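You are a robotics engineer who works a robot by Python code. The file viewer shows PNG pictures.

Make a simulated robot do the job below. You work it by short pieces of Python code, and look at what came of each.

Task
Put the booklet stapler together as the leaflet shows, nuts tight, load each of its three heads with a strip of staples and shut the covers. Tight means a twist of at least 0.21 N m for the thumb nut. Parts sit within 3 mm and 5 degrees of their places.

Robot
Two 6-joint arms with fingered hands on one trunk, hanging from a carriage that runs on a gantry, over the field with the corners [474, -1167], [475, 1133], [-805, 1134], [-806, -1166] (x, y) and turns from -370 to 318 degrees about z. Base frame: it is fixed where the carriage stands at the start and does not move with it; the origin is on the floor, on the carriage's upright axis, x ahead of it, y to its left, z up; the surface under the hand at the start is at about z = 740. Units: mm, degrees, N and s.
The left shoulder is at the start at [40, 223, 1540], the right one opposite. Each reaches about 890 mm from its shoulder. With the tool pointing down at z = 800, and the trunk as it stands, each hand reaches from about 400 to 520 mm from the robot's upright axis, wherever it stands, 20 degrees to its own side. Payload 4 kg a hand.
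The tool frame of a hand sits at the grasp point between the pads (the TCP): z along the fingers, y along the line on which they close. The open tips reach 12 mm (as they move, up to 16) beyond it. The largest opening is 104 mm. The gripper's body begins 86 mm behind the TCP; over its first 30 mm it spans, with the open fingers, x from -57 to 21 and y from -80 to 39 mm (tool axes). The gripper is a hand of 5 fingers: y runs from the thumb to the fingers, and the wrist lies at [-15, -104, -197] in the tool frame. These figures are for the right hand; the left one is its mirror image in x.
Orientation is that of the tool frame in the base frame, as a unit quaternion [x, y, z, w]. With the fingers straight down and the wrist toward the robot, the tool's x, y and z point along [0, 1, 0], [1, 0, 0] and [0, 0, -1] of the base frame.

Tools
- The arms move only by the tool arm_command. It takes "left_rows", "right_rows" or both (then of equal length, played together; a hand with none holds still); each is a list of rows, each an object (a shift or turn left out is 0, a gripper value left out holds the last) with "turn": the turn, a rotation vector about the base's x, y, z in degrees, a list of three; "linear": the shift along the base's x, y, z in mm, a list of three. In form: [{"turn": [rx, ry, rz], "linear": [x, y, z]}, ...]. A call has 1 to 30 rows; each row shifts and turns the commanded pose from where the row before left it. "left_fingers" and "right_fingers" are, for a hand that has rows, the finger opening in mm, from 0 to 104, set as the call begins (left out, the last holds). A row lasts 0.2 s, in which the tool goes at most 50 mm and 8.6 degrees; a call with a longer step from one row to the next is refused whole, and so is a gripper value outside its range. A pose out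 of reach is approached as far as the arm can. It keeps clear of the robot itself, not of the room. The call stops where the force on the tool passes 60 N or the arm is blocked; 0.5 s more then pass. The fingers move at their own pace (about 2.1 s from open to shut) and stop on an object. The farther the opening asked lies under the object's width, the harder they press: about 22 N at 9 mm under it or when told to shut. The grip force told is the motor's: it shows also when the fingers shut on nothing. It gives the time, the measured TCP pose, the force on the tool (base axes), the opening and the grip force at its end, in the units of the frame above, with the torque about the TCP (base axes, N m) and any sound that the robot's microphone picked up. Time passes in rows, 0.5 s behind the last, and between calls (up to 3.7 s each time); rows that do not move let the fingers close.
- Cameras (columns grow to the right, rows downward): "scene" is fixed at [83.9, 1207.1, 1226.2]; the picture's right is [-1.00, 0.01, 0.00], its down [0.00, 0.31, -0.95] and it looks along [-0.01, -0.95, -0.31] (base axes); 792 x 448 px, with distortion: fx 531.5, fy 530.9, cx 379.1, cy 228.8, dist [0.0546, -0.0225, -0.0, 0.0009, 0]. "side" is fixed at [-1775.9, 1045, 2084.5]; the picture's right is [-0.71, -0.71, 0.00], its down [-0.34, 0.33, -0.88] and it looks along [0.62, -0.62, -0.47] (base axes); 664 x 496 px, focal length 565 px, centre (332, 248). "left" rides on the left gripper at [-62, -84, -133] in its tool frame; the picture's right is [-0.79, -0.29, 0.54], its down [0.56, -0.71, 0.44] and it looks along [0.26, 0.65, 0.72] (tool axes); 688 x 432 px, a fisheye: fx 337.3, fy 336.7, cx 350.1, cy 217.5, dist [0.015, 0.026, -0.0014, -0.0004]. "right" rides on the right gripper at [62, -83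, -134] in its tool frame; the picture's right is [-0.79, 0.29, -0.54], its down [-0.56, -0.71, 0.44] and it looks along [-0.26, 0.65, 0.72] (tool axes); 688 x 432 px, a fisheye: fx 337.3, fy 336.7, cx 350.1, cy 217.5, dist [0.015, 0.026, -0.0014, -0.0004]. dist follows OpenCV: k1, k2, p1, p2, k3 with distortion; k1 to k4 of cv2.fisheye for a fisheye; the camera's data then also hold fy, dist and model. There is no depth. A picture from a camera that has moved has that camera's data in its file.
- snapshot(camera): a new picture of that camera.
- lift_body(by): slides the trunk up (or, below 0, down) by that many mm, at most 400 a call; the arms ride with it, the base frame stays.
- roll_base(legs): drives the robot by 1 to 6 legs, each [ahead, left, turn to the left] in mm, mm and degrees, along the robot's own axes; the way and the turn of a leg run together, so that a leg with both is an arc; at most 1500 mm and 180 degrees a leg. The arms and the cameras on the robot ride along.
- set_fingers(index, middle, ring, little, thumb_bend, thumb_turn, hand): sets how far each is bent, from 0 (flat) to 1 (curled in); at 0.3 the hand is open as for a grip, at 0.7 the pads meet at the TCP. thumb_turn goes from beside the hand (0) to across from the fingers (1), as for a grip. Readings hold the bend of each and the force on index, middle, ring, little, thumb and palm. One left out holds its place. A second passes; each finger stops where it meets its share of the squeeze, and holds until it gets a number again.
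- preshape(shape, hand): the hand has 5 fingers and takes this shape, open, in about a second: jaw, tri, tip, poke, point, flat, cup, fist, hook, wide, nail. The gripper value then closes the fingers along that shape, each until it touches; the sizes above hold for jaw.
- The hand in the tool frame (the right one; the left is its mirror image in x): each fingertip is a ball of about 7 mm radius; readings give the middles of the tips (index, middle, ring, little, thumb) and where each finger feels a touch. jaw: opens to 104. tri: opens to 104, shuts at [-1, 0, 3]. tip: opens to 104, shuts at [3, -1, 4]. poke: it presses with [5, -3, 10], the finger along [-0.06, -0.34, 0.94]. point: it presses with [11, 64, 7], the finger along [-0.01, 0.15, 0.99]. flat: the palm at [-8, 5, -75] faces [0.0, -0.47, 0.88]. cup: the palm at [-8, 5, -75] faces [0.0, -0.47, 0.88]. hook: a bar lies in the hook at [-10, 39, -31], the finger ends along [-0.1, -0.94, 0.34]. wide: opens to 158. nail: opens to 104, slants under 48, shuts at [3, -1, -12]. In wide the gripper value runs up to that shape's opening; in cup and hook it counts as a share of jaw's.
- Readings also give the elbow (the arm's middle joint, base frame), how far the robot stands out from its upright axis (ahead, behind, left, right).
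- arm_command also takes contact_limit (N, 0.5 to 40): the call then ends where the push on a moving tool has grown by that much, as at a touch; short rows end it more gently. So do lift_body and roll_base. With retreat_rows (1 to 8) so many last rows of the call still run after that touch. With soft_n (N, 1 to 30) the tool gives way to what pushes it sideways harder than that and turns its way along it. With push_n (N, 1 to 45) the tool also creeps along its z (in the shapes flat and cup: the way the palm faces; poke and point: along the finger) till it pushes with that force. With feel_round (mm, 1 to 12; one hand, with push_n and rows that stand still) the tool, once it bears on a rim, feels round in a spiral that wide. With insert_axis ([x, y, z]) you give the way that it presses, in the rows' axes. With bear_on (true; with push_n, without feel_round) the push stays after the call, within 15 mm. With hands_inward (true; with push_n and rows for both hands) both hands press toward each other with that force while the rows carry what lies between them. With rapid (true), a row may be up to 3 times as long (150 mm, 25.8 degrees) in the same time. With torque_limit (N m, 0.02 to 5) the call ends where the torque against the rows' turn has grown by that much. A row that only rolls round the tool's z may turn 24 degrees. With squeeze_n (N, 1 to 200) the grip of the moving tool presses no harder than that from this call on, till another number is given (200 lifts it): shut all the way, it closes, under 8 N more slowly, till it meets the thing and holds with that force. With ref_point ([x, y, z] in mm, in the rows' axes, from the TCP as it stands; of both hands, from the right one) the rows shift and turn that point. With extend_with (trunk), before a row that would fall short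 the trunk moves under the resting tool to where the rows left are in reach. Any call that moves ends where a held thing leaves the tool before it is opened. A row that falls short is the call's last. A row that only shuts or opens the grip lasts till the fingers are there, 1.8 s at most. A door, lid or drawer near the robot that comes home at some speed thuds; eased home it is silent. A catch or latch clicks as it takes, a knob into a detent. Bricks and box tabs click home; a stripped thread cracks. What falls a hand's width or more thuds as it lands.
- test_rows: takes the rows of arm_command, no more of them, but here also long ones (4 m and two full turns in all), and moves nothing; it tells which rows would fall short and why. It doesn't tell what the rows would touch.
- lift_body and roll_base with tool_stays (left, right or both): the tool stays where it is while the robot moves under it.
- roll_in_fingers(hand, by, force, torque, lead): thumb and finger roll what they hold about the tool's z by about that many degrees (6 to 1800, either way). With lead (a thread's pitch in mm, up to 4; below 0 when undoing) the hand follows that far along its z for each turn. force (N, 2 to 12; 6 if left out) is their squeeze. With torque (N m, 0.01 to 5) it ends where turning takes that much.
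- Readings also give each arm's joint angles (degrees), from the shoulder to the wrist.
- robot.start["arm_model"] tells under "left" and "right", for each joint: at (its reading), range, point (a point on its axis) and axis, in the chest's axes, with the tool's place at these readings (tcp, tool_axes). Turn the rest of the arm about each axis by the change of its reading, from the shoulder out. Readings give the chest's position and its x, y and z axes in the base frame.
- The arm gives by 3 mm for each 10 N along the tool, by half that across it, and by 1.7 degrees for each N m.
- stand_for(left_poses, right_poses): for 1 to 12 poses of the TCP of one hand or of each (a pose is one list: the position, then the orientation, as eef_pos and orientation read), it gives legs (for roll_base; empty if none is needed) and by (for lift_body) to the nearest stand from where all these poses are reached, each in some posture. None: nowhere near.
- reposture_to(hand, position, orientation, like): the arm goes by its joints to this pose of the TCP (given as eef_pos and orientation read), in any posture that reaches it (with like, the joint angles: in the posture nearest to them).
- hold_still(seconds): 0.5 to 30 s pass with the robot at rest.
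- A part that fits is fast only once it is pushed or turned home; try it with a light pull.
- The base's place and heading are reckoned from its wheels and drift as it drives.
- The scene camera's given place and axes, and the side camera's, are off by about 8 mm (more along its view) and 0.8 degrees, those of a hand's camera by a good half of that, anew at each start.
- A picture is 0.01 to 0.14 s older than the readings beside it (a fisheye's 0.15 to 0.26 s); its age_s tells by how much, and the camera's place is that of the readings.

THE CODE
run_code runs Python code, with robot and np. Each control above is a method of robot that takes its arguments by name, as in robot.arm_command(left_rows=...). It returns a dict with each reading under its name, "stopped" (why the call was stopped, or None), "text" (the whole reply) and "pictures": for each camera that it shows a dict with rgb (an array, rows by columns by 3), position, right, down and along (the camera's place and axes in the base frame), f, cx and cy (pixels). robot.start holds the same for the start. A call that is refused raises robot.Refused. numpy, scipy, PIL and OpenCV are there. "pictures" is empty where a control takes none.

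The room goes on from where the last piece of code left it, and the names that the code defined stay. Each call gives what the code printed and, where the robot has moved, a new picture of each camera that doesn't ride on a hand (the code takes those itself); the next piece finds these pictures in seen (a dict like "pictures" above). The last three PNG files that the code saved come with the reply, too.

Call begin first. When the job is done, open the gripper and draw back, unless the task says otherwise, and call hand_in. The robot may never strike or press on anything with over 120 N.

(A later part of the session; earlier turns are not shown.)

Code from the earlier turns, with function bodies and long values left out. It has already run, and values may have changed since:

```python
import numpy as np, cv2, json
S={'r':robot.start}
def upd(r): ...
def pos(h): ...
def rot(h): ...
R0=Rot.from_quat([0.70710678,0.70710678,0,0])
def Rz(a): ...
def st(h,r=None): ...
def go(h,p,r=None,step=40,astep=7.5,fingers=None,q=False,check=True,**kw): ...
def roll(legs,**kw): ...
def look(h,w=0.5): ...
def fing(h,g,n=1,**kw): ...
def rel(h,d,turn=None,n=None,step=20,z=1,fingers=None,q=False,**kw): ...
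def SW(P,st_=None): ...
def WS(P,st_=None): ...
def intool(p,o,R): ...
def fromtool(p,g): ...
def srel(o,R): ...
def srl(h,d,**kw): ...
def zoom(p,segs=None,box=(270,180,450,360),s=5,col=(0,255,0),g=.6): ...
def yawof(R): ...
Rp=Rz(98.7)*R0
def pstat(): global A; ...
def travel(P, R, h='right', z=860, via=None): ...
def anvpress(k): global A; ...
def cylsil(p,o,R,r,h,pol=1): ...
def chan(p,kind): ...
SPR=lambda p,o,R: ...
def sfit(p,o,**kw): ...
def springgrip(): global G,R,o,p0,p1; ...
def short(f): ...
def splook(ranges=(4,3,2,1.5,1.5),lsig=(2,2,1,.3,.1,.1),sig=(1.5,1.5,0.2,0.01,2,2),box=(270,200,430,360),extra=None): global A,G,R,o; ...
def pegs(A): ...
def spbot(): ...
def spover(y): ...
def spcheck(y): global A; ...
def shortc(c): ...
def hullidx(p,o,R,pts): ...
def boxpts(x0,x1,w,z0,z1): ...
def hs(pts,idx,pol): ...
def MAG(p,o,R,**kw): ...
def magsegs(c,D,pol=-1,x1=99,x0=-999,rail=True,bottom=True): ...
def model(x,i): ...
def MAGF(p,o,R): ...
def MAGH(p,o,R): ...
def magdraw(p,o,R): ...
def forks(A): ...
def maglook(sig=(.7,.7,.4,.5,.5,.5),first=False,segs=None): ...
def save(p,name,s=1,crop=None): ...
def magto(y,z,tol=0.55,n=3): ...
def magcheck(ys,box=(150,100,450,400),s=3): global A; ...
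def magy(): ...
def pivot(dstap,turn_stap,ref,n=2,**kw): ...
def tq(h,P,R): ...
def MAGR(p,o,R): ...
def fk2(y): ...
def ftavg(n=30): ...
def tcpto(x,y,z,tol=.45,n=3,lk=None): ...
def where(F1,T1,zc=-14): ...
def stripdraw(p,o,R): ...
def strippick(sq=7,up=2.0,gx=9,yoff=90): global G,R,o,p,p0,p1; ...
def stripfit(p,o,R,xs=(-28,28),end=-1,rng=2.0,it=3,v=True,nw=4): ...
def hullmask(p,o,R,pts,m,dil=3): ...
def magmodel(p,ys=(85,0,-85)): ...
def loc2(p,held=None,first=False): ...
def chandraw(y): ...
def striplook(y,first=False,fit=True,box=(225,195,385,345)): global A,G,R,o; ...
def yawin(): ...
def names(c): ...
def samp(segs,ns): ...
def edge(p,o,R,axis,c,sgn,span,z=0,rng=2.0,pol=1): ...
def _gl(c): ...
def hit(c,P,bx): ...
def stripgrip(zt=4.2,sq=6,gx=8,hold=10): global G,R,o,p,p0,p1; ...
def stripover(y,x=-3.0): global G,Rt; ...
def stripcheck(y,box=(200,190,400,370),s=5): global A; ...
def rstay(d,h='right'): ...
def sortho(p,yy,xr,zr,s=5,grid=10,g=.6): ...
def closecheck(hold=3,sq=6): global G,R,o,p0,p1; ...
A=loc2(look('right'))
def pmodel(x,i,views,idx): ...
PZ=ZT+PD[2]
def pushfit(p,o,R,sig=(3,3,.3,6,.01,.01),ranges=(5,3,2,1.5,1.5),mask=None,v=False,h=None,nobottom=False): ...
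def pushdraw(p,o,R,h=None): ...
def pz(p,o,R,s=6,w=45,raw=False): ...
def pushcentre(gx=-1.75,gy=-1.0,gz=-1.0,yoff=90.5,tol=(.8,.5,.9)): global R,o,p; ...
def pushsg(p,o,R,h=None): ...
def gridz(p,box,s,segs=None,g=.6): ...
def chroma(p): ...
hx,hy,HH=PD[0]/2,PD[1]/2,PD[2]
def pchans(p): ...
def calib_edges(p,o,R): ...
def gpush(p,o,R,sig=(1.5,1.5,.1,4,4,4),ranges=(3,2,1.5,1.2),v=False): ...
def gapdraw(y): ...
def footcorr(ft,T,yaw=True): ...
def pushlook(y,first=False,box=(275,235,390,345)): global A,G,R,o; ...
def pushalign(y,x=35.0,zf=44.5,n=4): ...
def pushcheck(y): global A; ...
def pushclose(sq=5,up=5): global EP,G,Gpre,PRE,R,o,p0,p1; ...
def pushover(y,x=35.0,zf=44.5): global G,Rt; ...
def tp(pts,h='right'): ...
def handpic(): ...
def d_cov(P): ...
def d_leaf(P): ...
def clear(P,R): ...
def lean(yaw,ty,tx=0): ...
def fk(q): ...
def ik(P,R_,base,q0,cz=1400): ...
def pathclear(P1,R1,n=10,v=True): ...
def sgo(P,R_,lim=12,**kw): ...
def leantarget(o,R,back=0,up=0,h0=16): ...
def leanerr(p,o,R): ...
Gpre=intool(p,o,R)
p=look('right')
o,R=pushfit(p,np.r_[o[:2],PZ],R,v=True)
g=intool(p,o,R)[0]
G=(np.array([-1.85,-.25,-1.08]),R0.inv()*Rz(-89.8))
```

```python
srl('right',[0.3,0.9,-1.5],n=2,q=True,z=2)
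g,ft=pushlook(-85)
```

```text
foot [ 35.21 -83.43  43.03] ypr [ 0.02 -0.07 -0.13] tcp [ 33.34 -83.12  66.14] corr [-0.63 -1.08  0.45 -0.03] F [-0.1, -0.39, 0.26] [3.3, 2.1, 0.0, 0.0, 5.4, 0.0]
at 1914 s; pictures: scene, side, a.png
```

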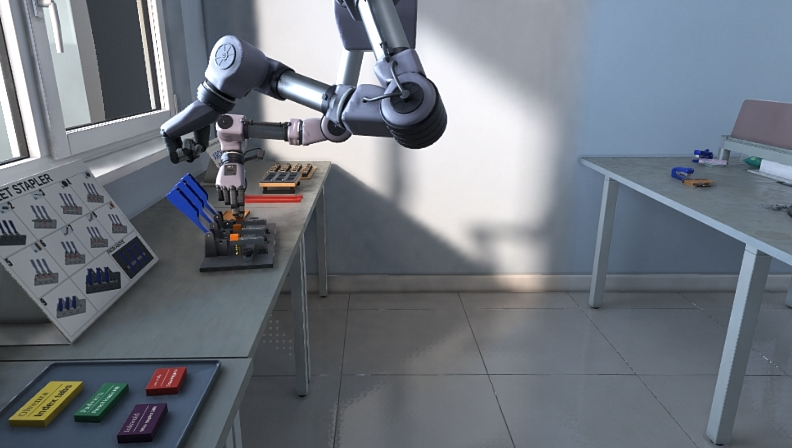

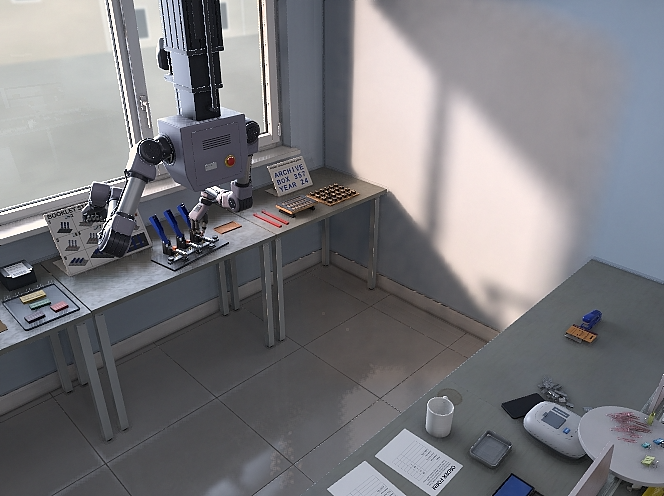

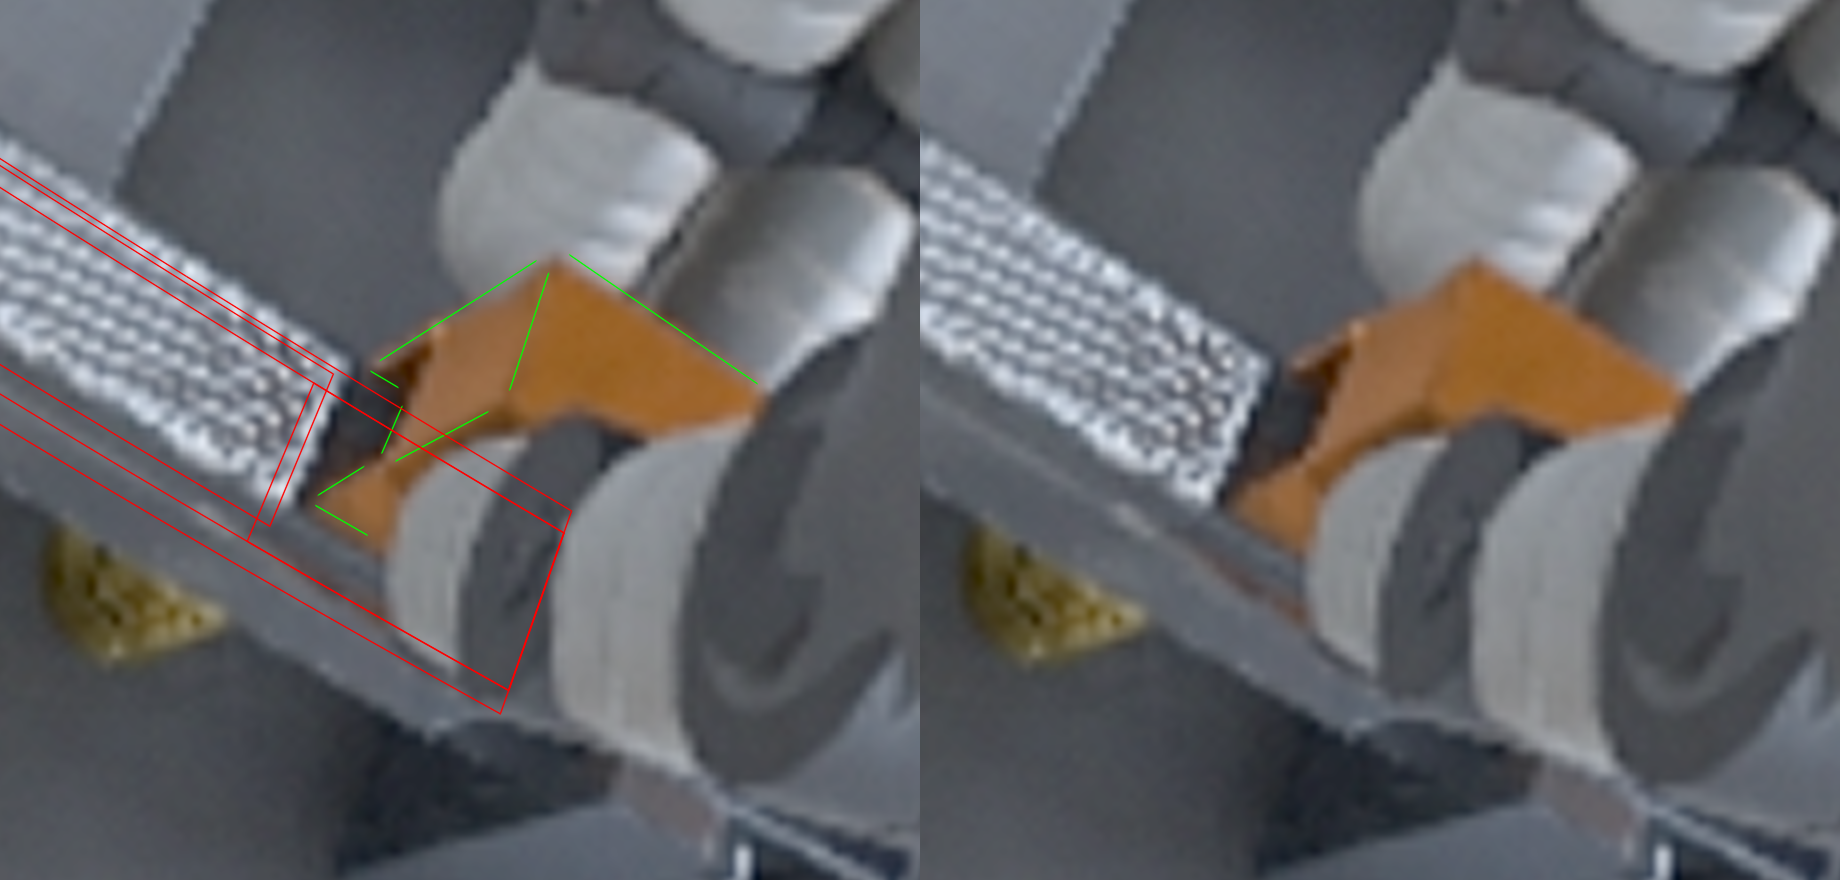

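```python
def vsstrip(A,y):
    so,sR=stripfit(A,SW([-6,y,41.3]),Rz(8.7),xs=(-20,27),end=1,rng=3,it=4,v=False)
    oo,RR=fromtool(A,G);f=oo+RR.apply([0,0,-HH]);d=sR.inv().apply(f-so)
    print('strip',*srel(so,sR),'foot vs strip',d-[41,0,0],'dyaw %.1f'%(yawof(RR)-yawof(sR)));return d-[41,0,0],so,sR
d,so,sR=vsstrip(A,-85)
save(gridz(A,(250,230,385,345),10,stripdraw(A,so,sR)[:4]),'a.png')
```

```text
strip [ -5.47 -83.12  41.3 ] [-0.17  0.    0.  ] foot vs strip [-0.32 -0.18  1.73] dyaw 0.2
at 1914 s; pictures: a.png
```

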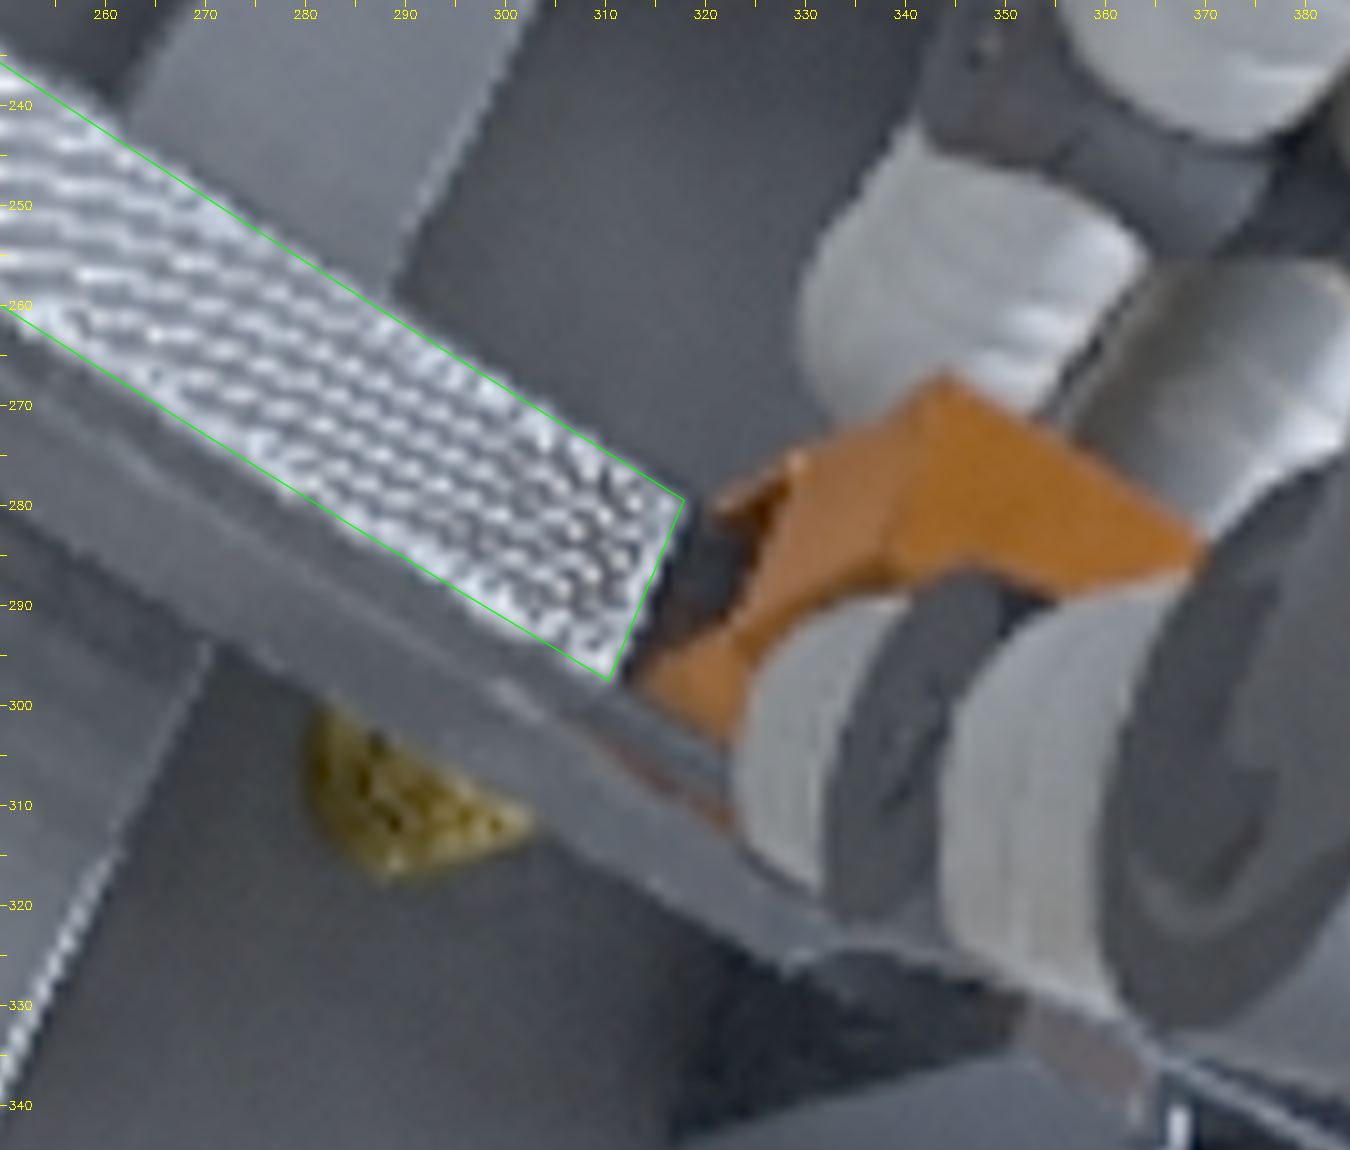

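```python
r=srl('right',[0.2,0,-17],n=17,contact_limit=1.8,z=0)
g,ft=pushlook(-85);d,so,sR=vsstrip(A,-85)
```

```text
>> stopped in row 15 (right hand): the force on the tool changed by as much as was asked; the commanded pose now lies on the row's line, as far along as the tool got
right pos [ 463.9 -271.2  803.9] rpy [-0.11  0.01 98.49] F [-0.5, -0.6, 0.5] T [-0.03, 0.0, 0.03] gap 6.0 gf 5.5 ff [3.3, 2.3, 0.0, 0.1, 6.3, 0.1] stop stopped in row 15 (right hand): the force on the tool changed by as much as was asked; the commanded pose now lies on the row's line, as far along as the tool got
foot [ 35.69 -84.04  30.1 ] ypr [ 0.02  0.03 -0.15] tcp [ 33.86 -83.72  53.22] corr [-0.83 -1.26 -0.33 -0.03] F [-0.67, -0.97, 0.31] [3.0, 2.3, 0.0, 0.0, 6.4, 0.1]
strip [ -5.67 -83.26  41.3 ] [-0.76  0.    0.  ] foot vs strip [  0.37  -0.23 -11.2 ] dyaw 0.8
at 1918 s; pictures: scene, side, a.png
```

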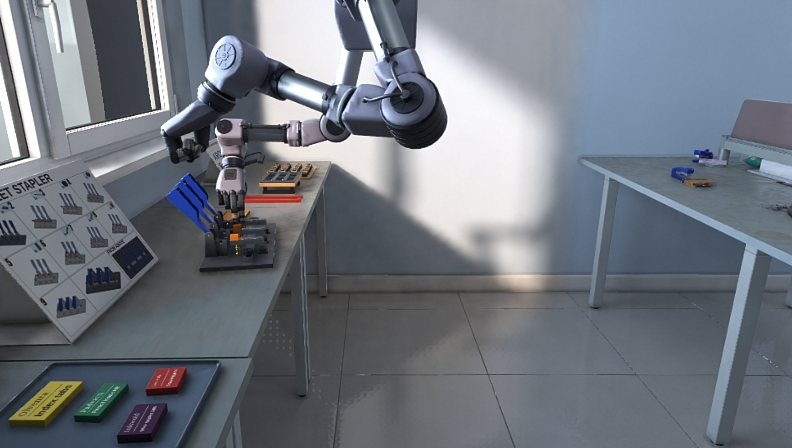

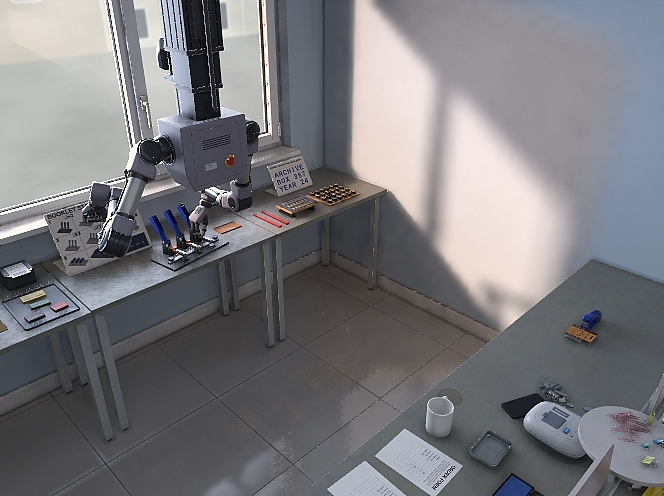

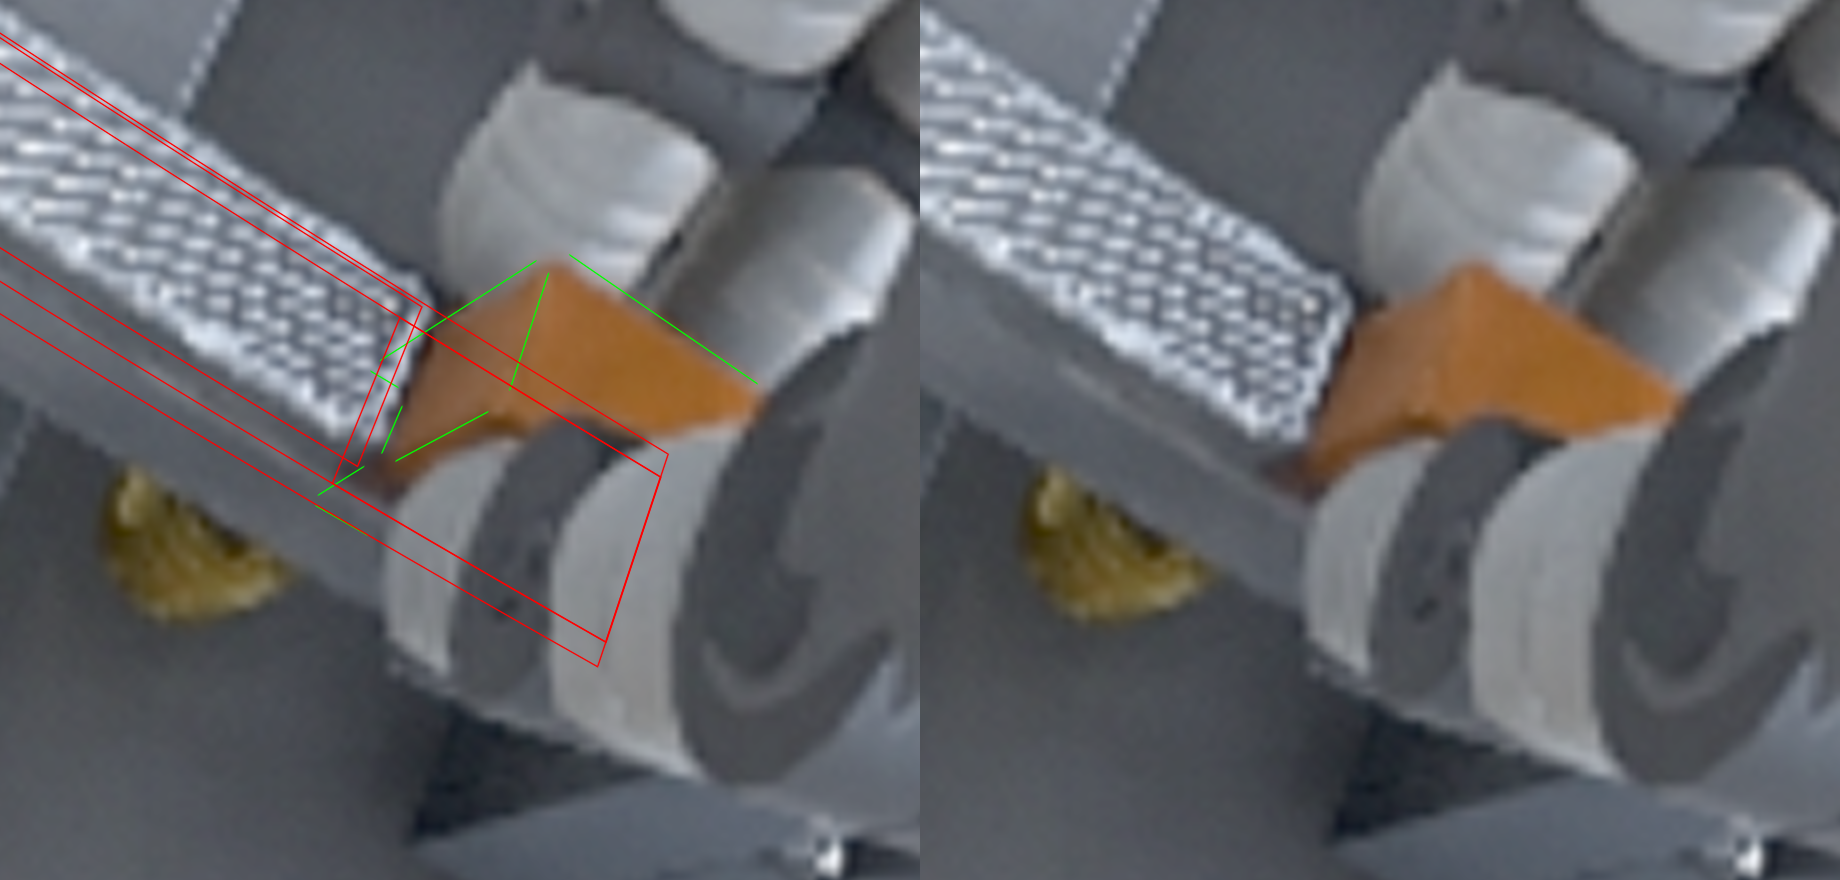

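```python
r=srl('right',[-0.3,-0.3,-4],n=6,contact_limit=2.0,z=0)
fing('right',24,n=4);st('right')
rel('right',[0,0,22],n=5)
srl('right',[0,-22,8],n=3)
pushcheck(-85)
go('right',SW([30,-185,90]),Rp)
go('right',SW([75,-195,55]),Rp)
A=loc2(look('right'));V2=A;print(A['corr'],WS(A['position']))
save(zoom(A,None,box=(130,10,430,210),s=6),'a.png')
save(np.vstack([sortho(A,y-6,(-45,100),(20,65),s=10,grid=5) for y in (-85,0,85)]),'c.png')
```

```text
>> stopped in row 3 (right hand): the force on the tool changed by as much as was asked; the commanded pose now lies on the row's line, as far along as the tool got
right pos [ 464.1 -271.3  803.7] rpy [-0.11  0.01 98.49] F [-1.1, 0.0, 2.2] T [-0.04, -0.01, 0.03] gap 6.0 gf 5.3 ff [3.3, 2.6, 0.1, 0.0, 6.3, 0.1] stop stopped in row 3 (right hand): the force on the tool changed by as much as was asked; the commanded pose now lies on the row's line, as far along as the tool got
right pos [ 463.5 -271.2  803. ] rpy [-0.11  0.01 98.49] F [-0.6, 0.5, -0.9] T [-0.02, 0.0, -0.03] gap 24.0 gf 0.1 ff [0.0, 0.0, 0.1, 0.0, 0.0, 0.1] stop None
right pos [ 464.4 -270.7  826.5] rpy [-0.23  0.02 98.49] F [0.5, -0.1, 0.0] T [0.01, 0.0, 0.01] gap 24.0 gf 0.0 ff [0.0, 0.1, 0.0, 0.1, 0.1, 0.0] stop None
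right pos [ 468.6 -293.4  833.7] rpy [-0.11  0.01 98.49] F [0.0, 0.5, -0.9] T [0.0, 0.01, 0.02] gap 24.0 gf 0.1 ff [0.0, 0.0, 0.1, 0.1, 0.0, 0.0] stop None
pusher top [ 36.4  -85.48  53.44] [0.95 0.58 1.16]
right pos [ 477.6 -369.   842.1] rpy [-0.24 -0.1  98.49] F [-0.5, 0.1, -0.2] T [0.0, 0.0, 0.0] gap 24.0 gf 0.1 ff [0.0, 0.0, 0.0, 0.0, 0.0, 0.0] stop None
right pos [ 519.3 -374.4  806.1] rpy [ 0.    0.   99.06] F [-1.0, -0.3, -0.3] T [0.0, 0.01, 0.0] gap 24.0 gf 0.0 ff [0.0, 0.0, 0.1, 0.1, 0.0, 0.0] stop None
[-0.59 -0.66  0.43  0.13  0.13  0.02] [  10.45 -278.22  187.21]
at 1926 s; pictures: scene, side, b.png, a.png, c.png
```

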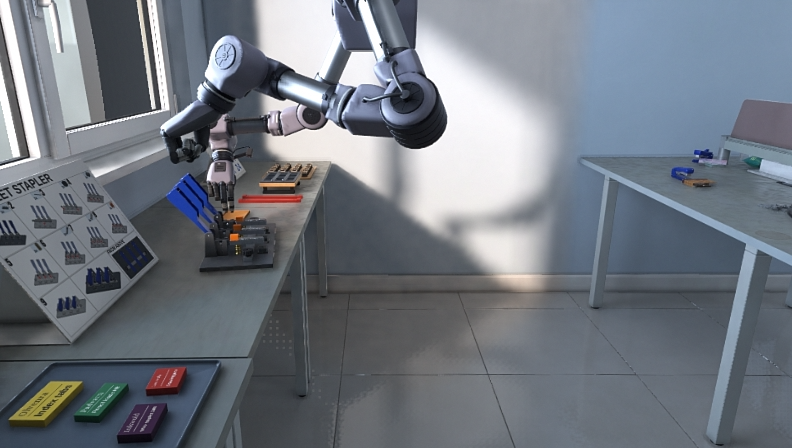

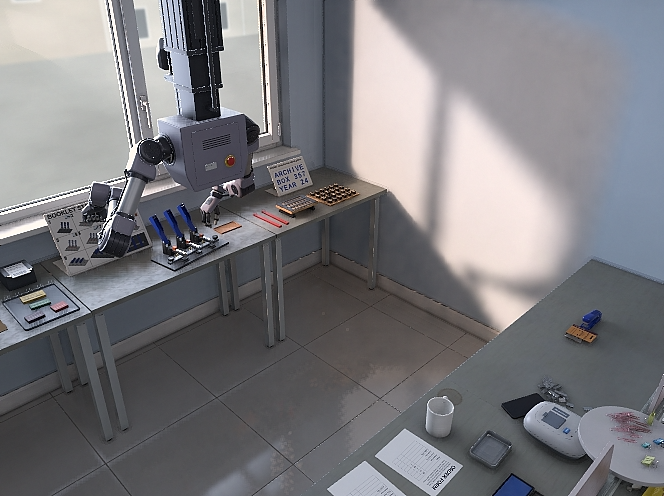

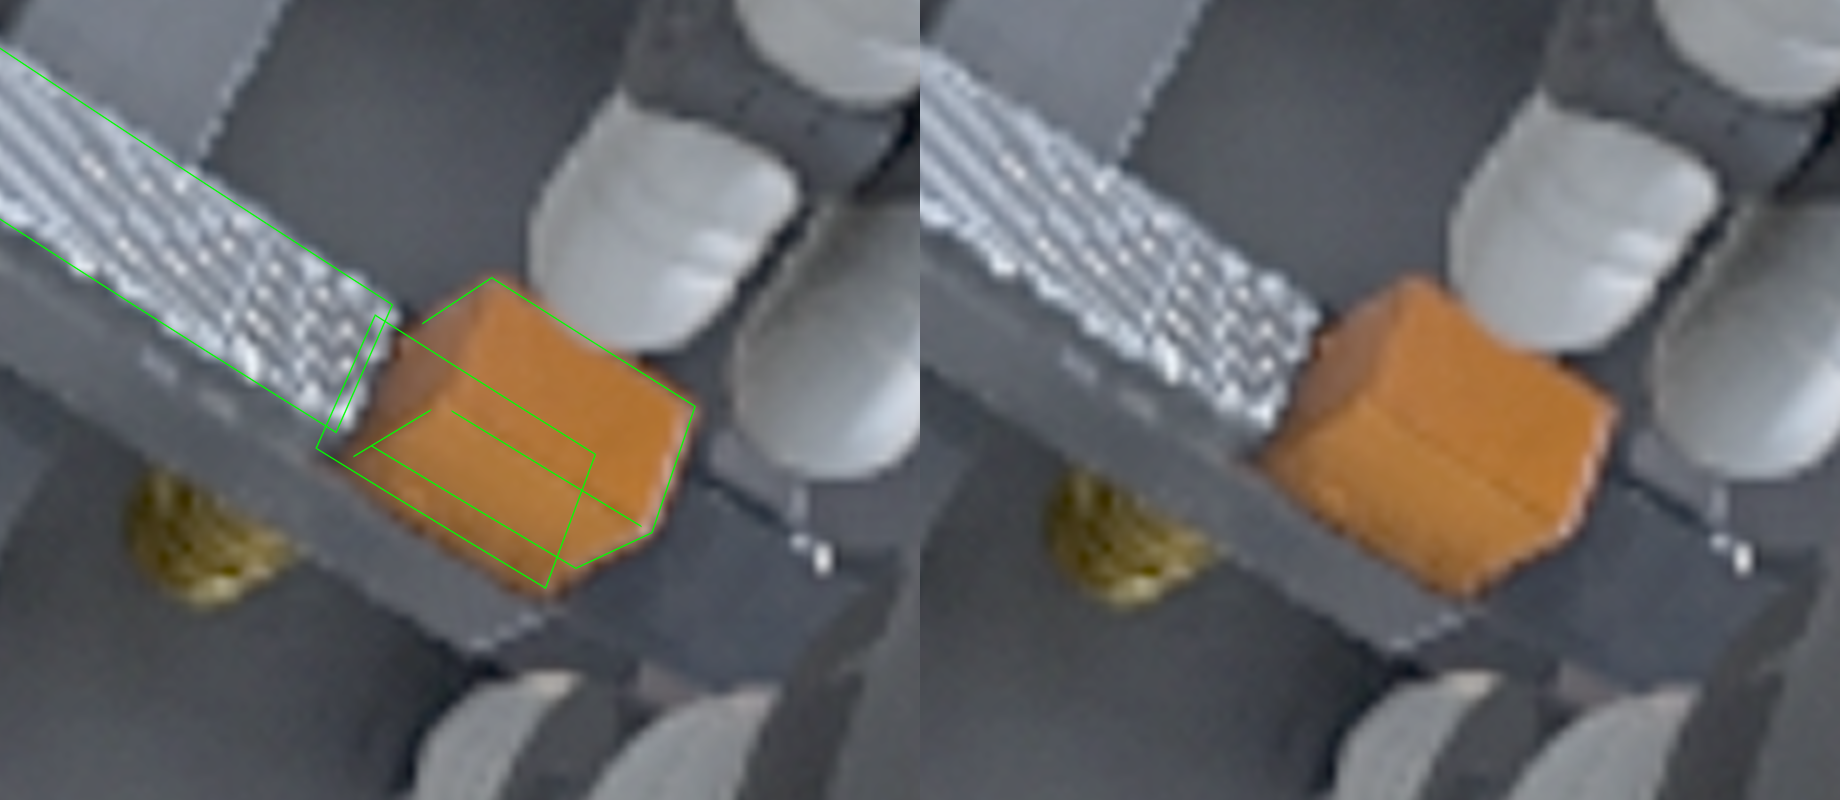

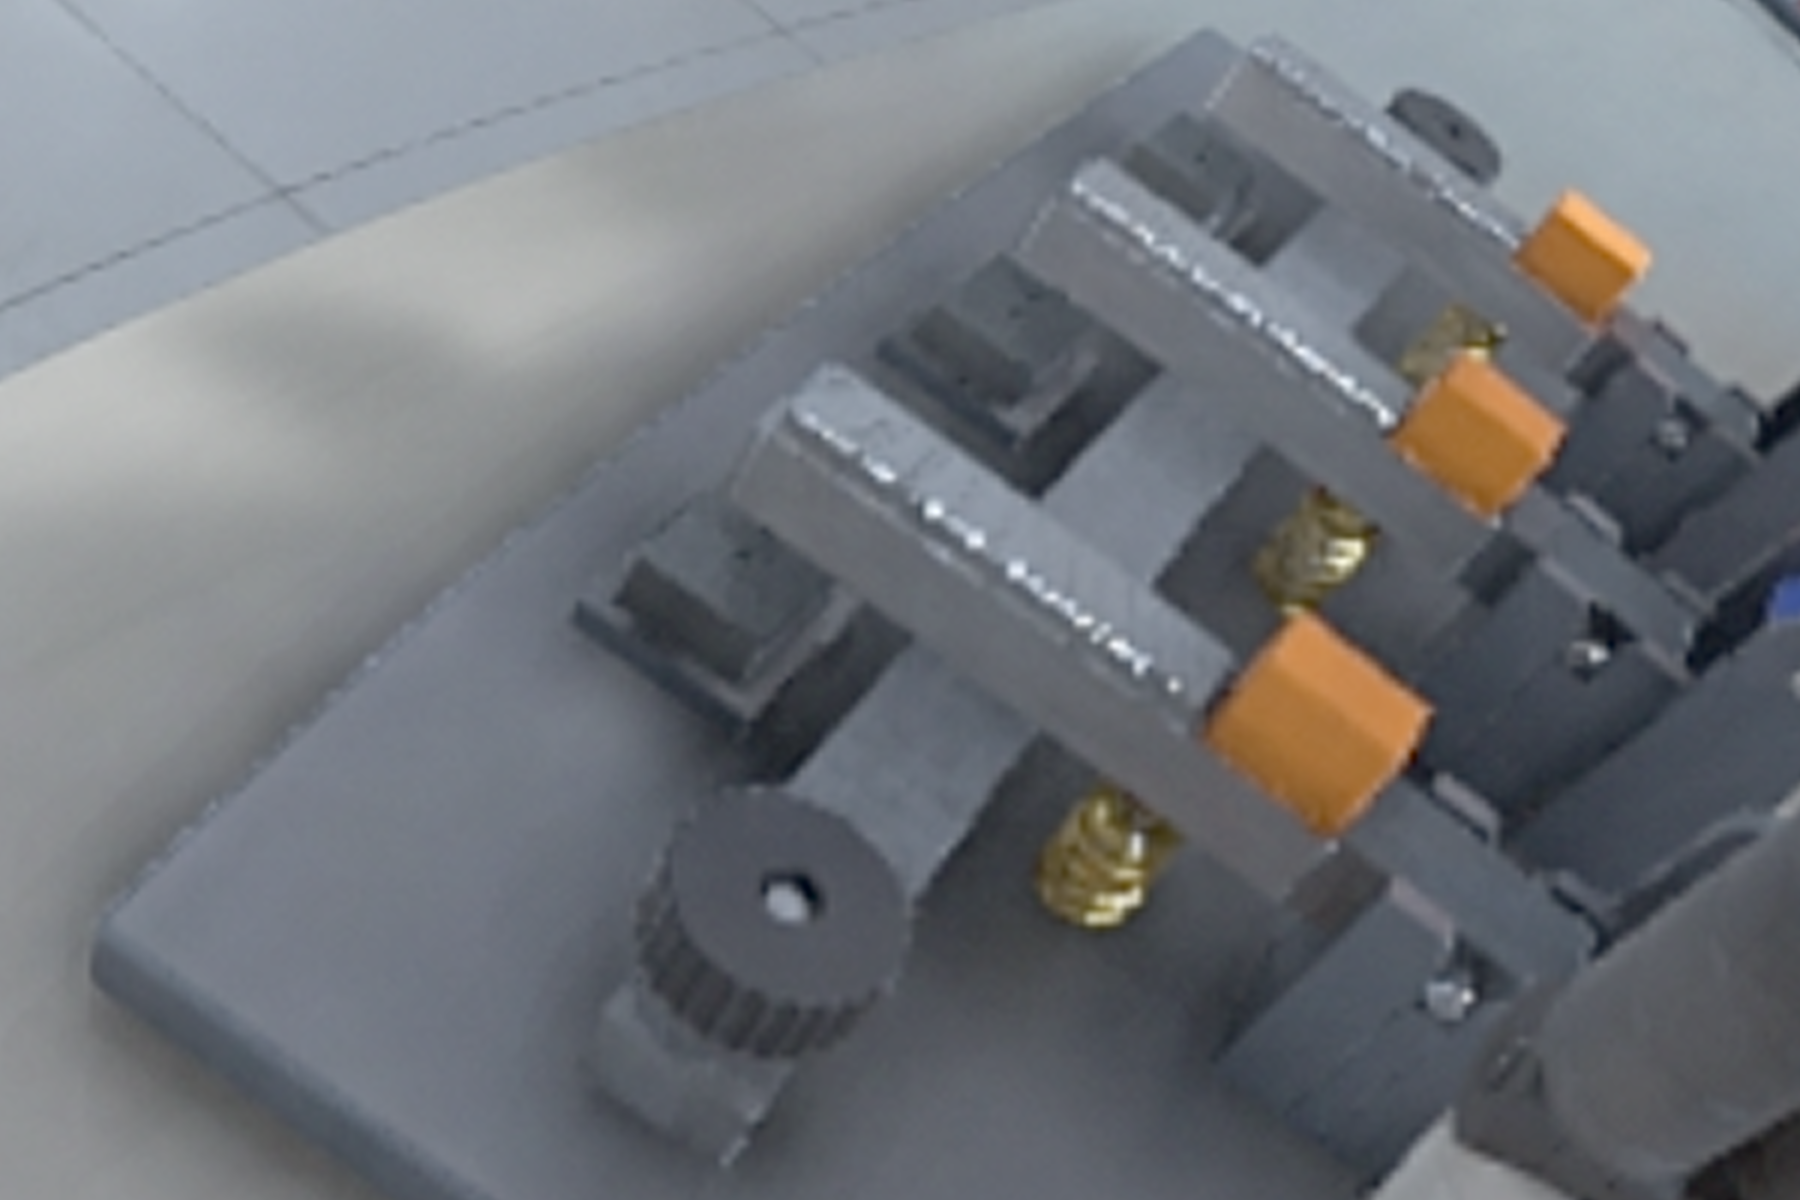

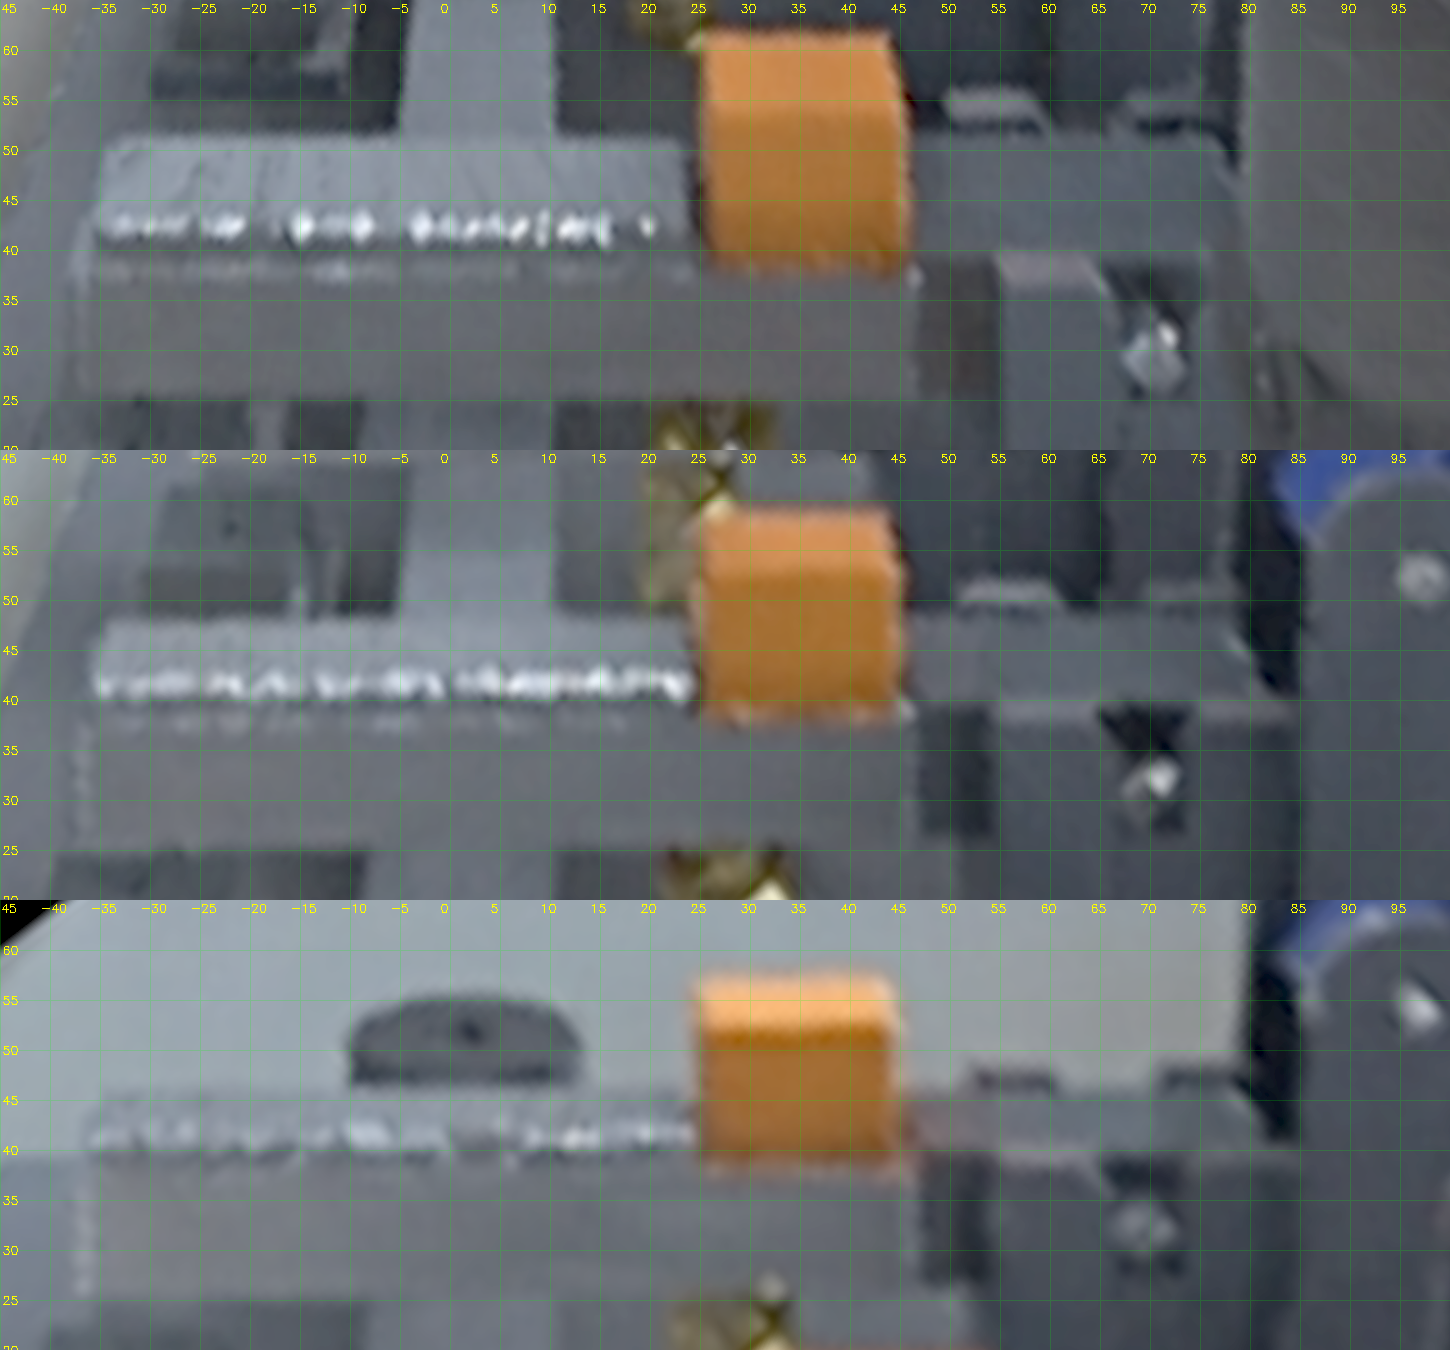

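```python
HG=np.array([93.,56.8]);PC=np.array([-121.,-1.5])
def rot2(v,a): a=np.radians(a);return np.array([v[0]*np.cos(a)-v[1]*np.sin(a),v[0]*np.sin(a)+v[1]*np.cos(a)])
def arcpt(a,y,pc=PC): v=HG+rot2(pc,-a);return np.array([v[0],y,v[1]])   # a = opening angle
print([arcpt(a,-85).round() for a in (126,90,45,0)])
for ly in (0,-12):
  for bx_ in (130,170,210):
    for cz in (1400,1470):
        out=[];q=[0,10,0,90,45,-90,-95]
        for a in (140,126,100,70,35,0):
            P=SW(arcpt(min(a,126),-85)+[0,0,45*(a>126)]);q,e,pts=ik(P,lean(98.7,ly),[bx_,-90,0],q,cz);out.append(q)
        out=np.array(out);print(ly,bx_,cz,out.min(0).round(),out.max(0).round())
```

```text
[array([163., -85., 156.]), array([ 91., -85., 178.]), array([  6., -85., 141.]), array([-28., -85.,  55.])]
0 130 1400 [ -13.   -1.    0.   88.   37. -115.  -95.] [ 19.   4.   0. 116.  43. -97. -81.]
0 130 1470 [  -9.   -1.    0.   74.   36. -105. -103.] [ 19.   3.   0. 102.  40. -87. -90.]
0 170 1400 [ -20.   -2.    0.   97.   38. -117.  -95.] [ 13.   5.   0. 122.  43. -95. -79.]
0 170 1470 [ -16.   -2.    0.   84.   36. -107. -104.] [ 12.   3.   0. 109.  40. -86. -88.]
0 210 1400 [ -26.   -2.    0.  106.   38. -118.  -96.] [  7.   5.   0. 127.  44. -93. -78.]
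0 210 1470 [ -23.   -2.    0.   93.   36. -108. -104.] [  5.   3.   0. 115.  40. -84. -87.]
-12 130 1400 [ -20.   -0.    0.   97.   39. -107. -102.] [ 13.   6.   0. 122.  44. -85. -87.]
-12 130 1470 [ -16.   -0.    0.   85.   38.  -97. -111.] [ 11.   5.   0. 109.  44. -77. -95.]
-12 170 1400 [ -26.   -1.    0.  106.   39. -108. -103.] [  6.   7.   0. 127.  44. -83. -86.]
-12 170 1470 [ -23.   -1.    0.   93.   38.  -98. -112.] [  5.   5.   0. 115.  44. -75. -94.]
-12 210 1400 [ -33.   -1.    0.  113.   39. -109. -105.] [ -0.   8.   0. 132.  44. -80. -85.]
-12 210 1470 [ -29.   -1.    0.  101.   38.  -99. -113.] [ -2.   6.   0. 120.  45. -73. -94.]
at 1926 s; pictures: none, as the robot has not moved
```

```python
go('right',SW([40,-195,120]),Rp)
r=upd(robot.lift_body(by=70));print(r['chest position'],pos('right'))
r=upd(robot.preshape(shape='tip',hand='right'));fing('right',26,n=5,squeeze_n=4);print(S['r']['right_fingertips'],S['r']['right_finger_gap'])
fing('right',44,n=3);print(S['r']['right_fingertips'],S['r']['right_finger_gap'])
b=S['r']['robot x, y, heading'];rstay([150-b[0],-90-b[1]])
go('right',SW([100,-170,225]),Rp)
go('right',SW([167,-85,215]),Rp,step=20)
p=look('right');print(S['r']['right_joint angles'])
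def covsegs(a,y,w=24):
    pts=[(-138.9,-18.1),(-138.1,9.7),(-120.2,14),(-10.7,4.6),(-8,-3),(-48,-5.3),(-67.3,-18)];Q=[HG+rot2(q,-a) for q in pts];out=[]
    for s in (-1,1): out+=[(SW([Q[i][0],y+s*w/2,Q[i][1]]),SW([Q[(i+1)%7][0],y+s*w/2,Q[(i+1)%7][1]]),0) for i in range(7)]
    return out+[(SW([Q[i][0],y-w/2,Q[i][1]]),SW([Q[i][0],y+w/2,Q[i][1]]),0) for i in (0,1)]
save(np.hstack([zoom(p,covsegs(126,-85),box=(150,130,450,400),s=3),zoom(p,None,box=(150,130,450,400),s=3)]),'a.png')
```

```text
right pos [ 489.3 -378.6  870.6] rpy [ 0.26  0.32 99.06] F [-0.5, -1.0, 0.5] T [0.02, -0.01, 0.0] gap 24.0 gf 0.1 ff [0.0, 0.1, 0.0, 0.1, 0.0, 0.0] stop None
[74.4, -102.5, 1469.8] [ 490.6 -378.4  939.8]
[[7.1, 19.2, 3.9], [-10.0, -4.1, -47.2], [-25.9, -7.9, -56.3], [-41.8, -9.3, -62.0], [0.1, -20.7, 3.5]] 26.6
[[8.2, 27.6, 3.5], [-10.0, -4.1, -47.2], [-25.9, -7.9, -56.3], [-41.8, -9.3, -62.0], [-0.4, -29.8, 3.3]] 43.4
base [151.2, -88.4, 0.0] None [ 491.5 -378.9  940.1]
right pos [ 541.9 -344.3  978.6] rpy [ 0.14  0.33 98.49] F [-0.4, -0.3, 0.5] T [-0.02, -0.01, 0.03] gap 43.4 gf 0.0 ff [0.0, 0.0, 0.1, 0.0, 0.0, 0.0] stop None
right pos [ 598.1 -251.7  964.8] rpy [-0.02 -0.23 98.95] F [-0.1, 0.4, 0.2] T [-0.02, -0.01, -0.02] gap 43.4 gf 0.0 ff [0.1, 0.0, 0.0, 0.1, 0.0, 0.1] stop None
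[15.8, -1.1, 0.0, 89.5, 37.8, -107.6, -87.6]
at 1939 s; pictures: scene, side, a.png
```

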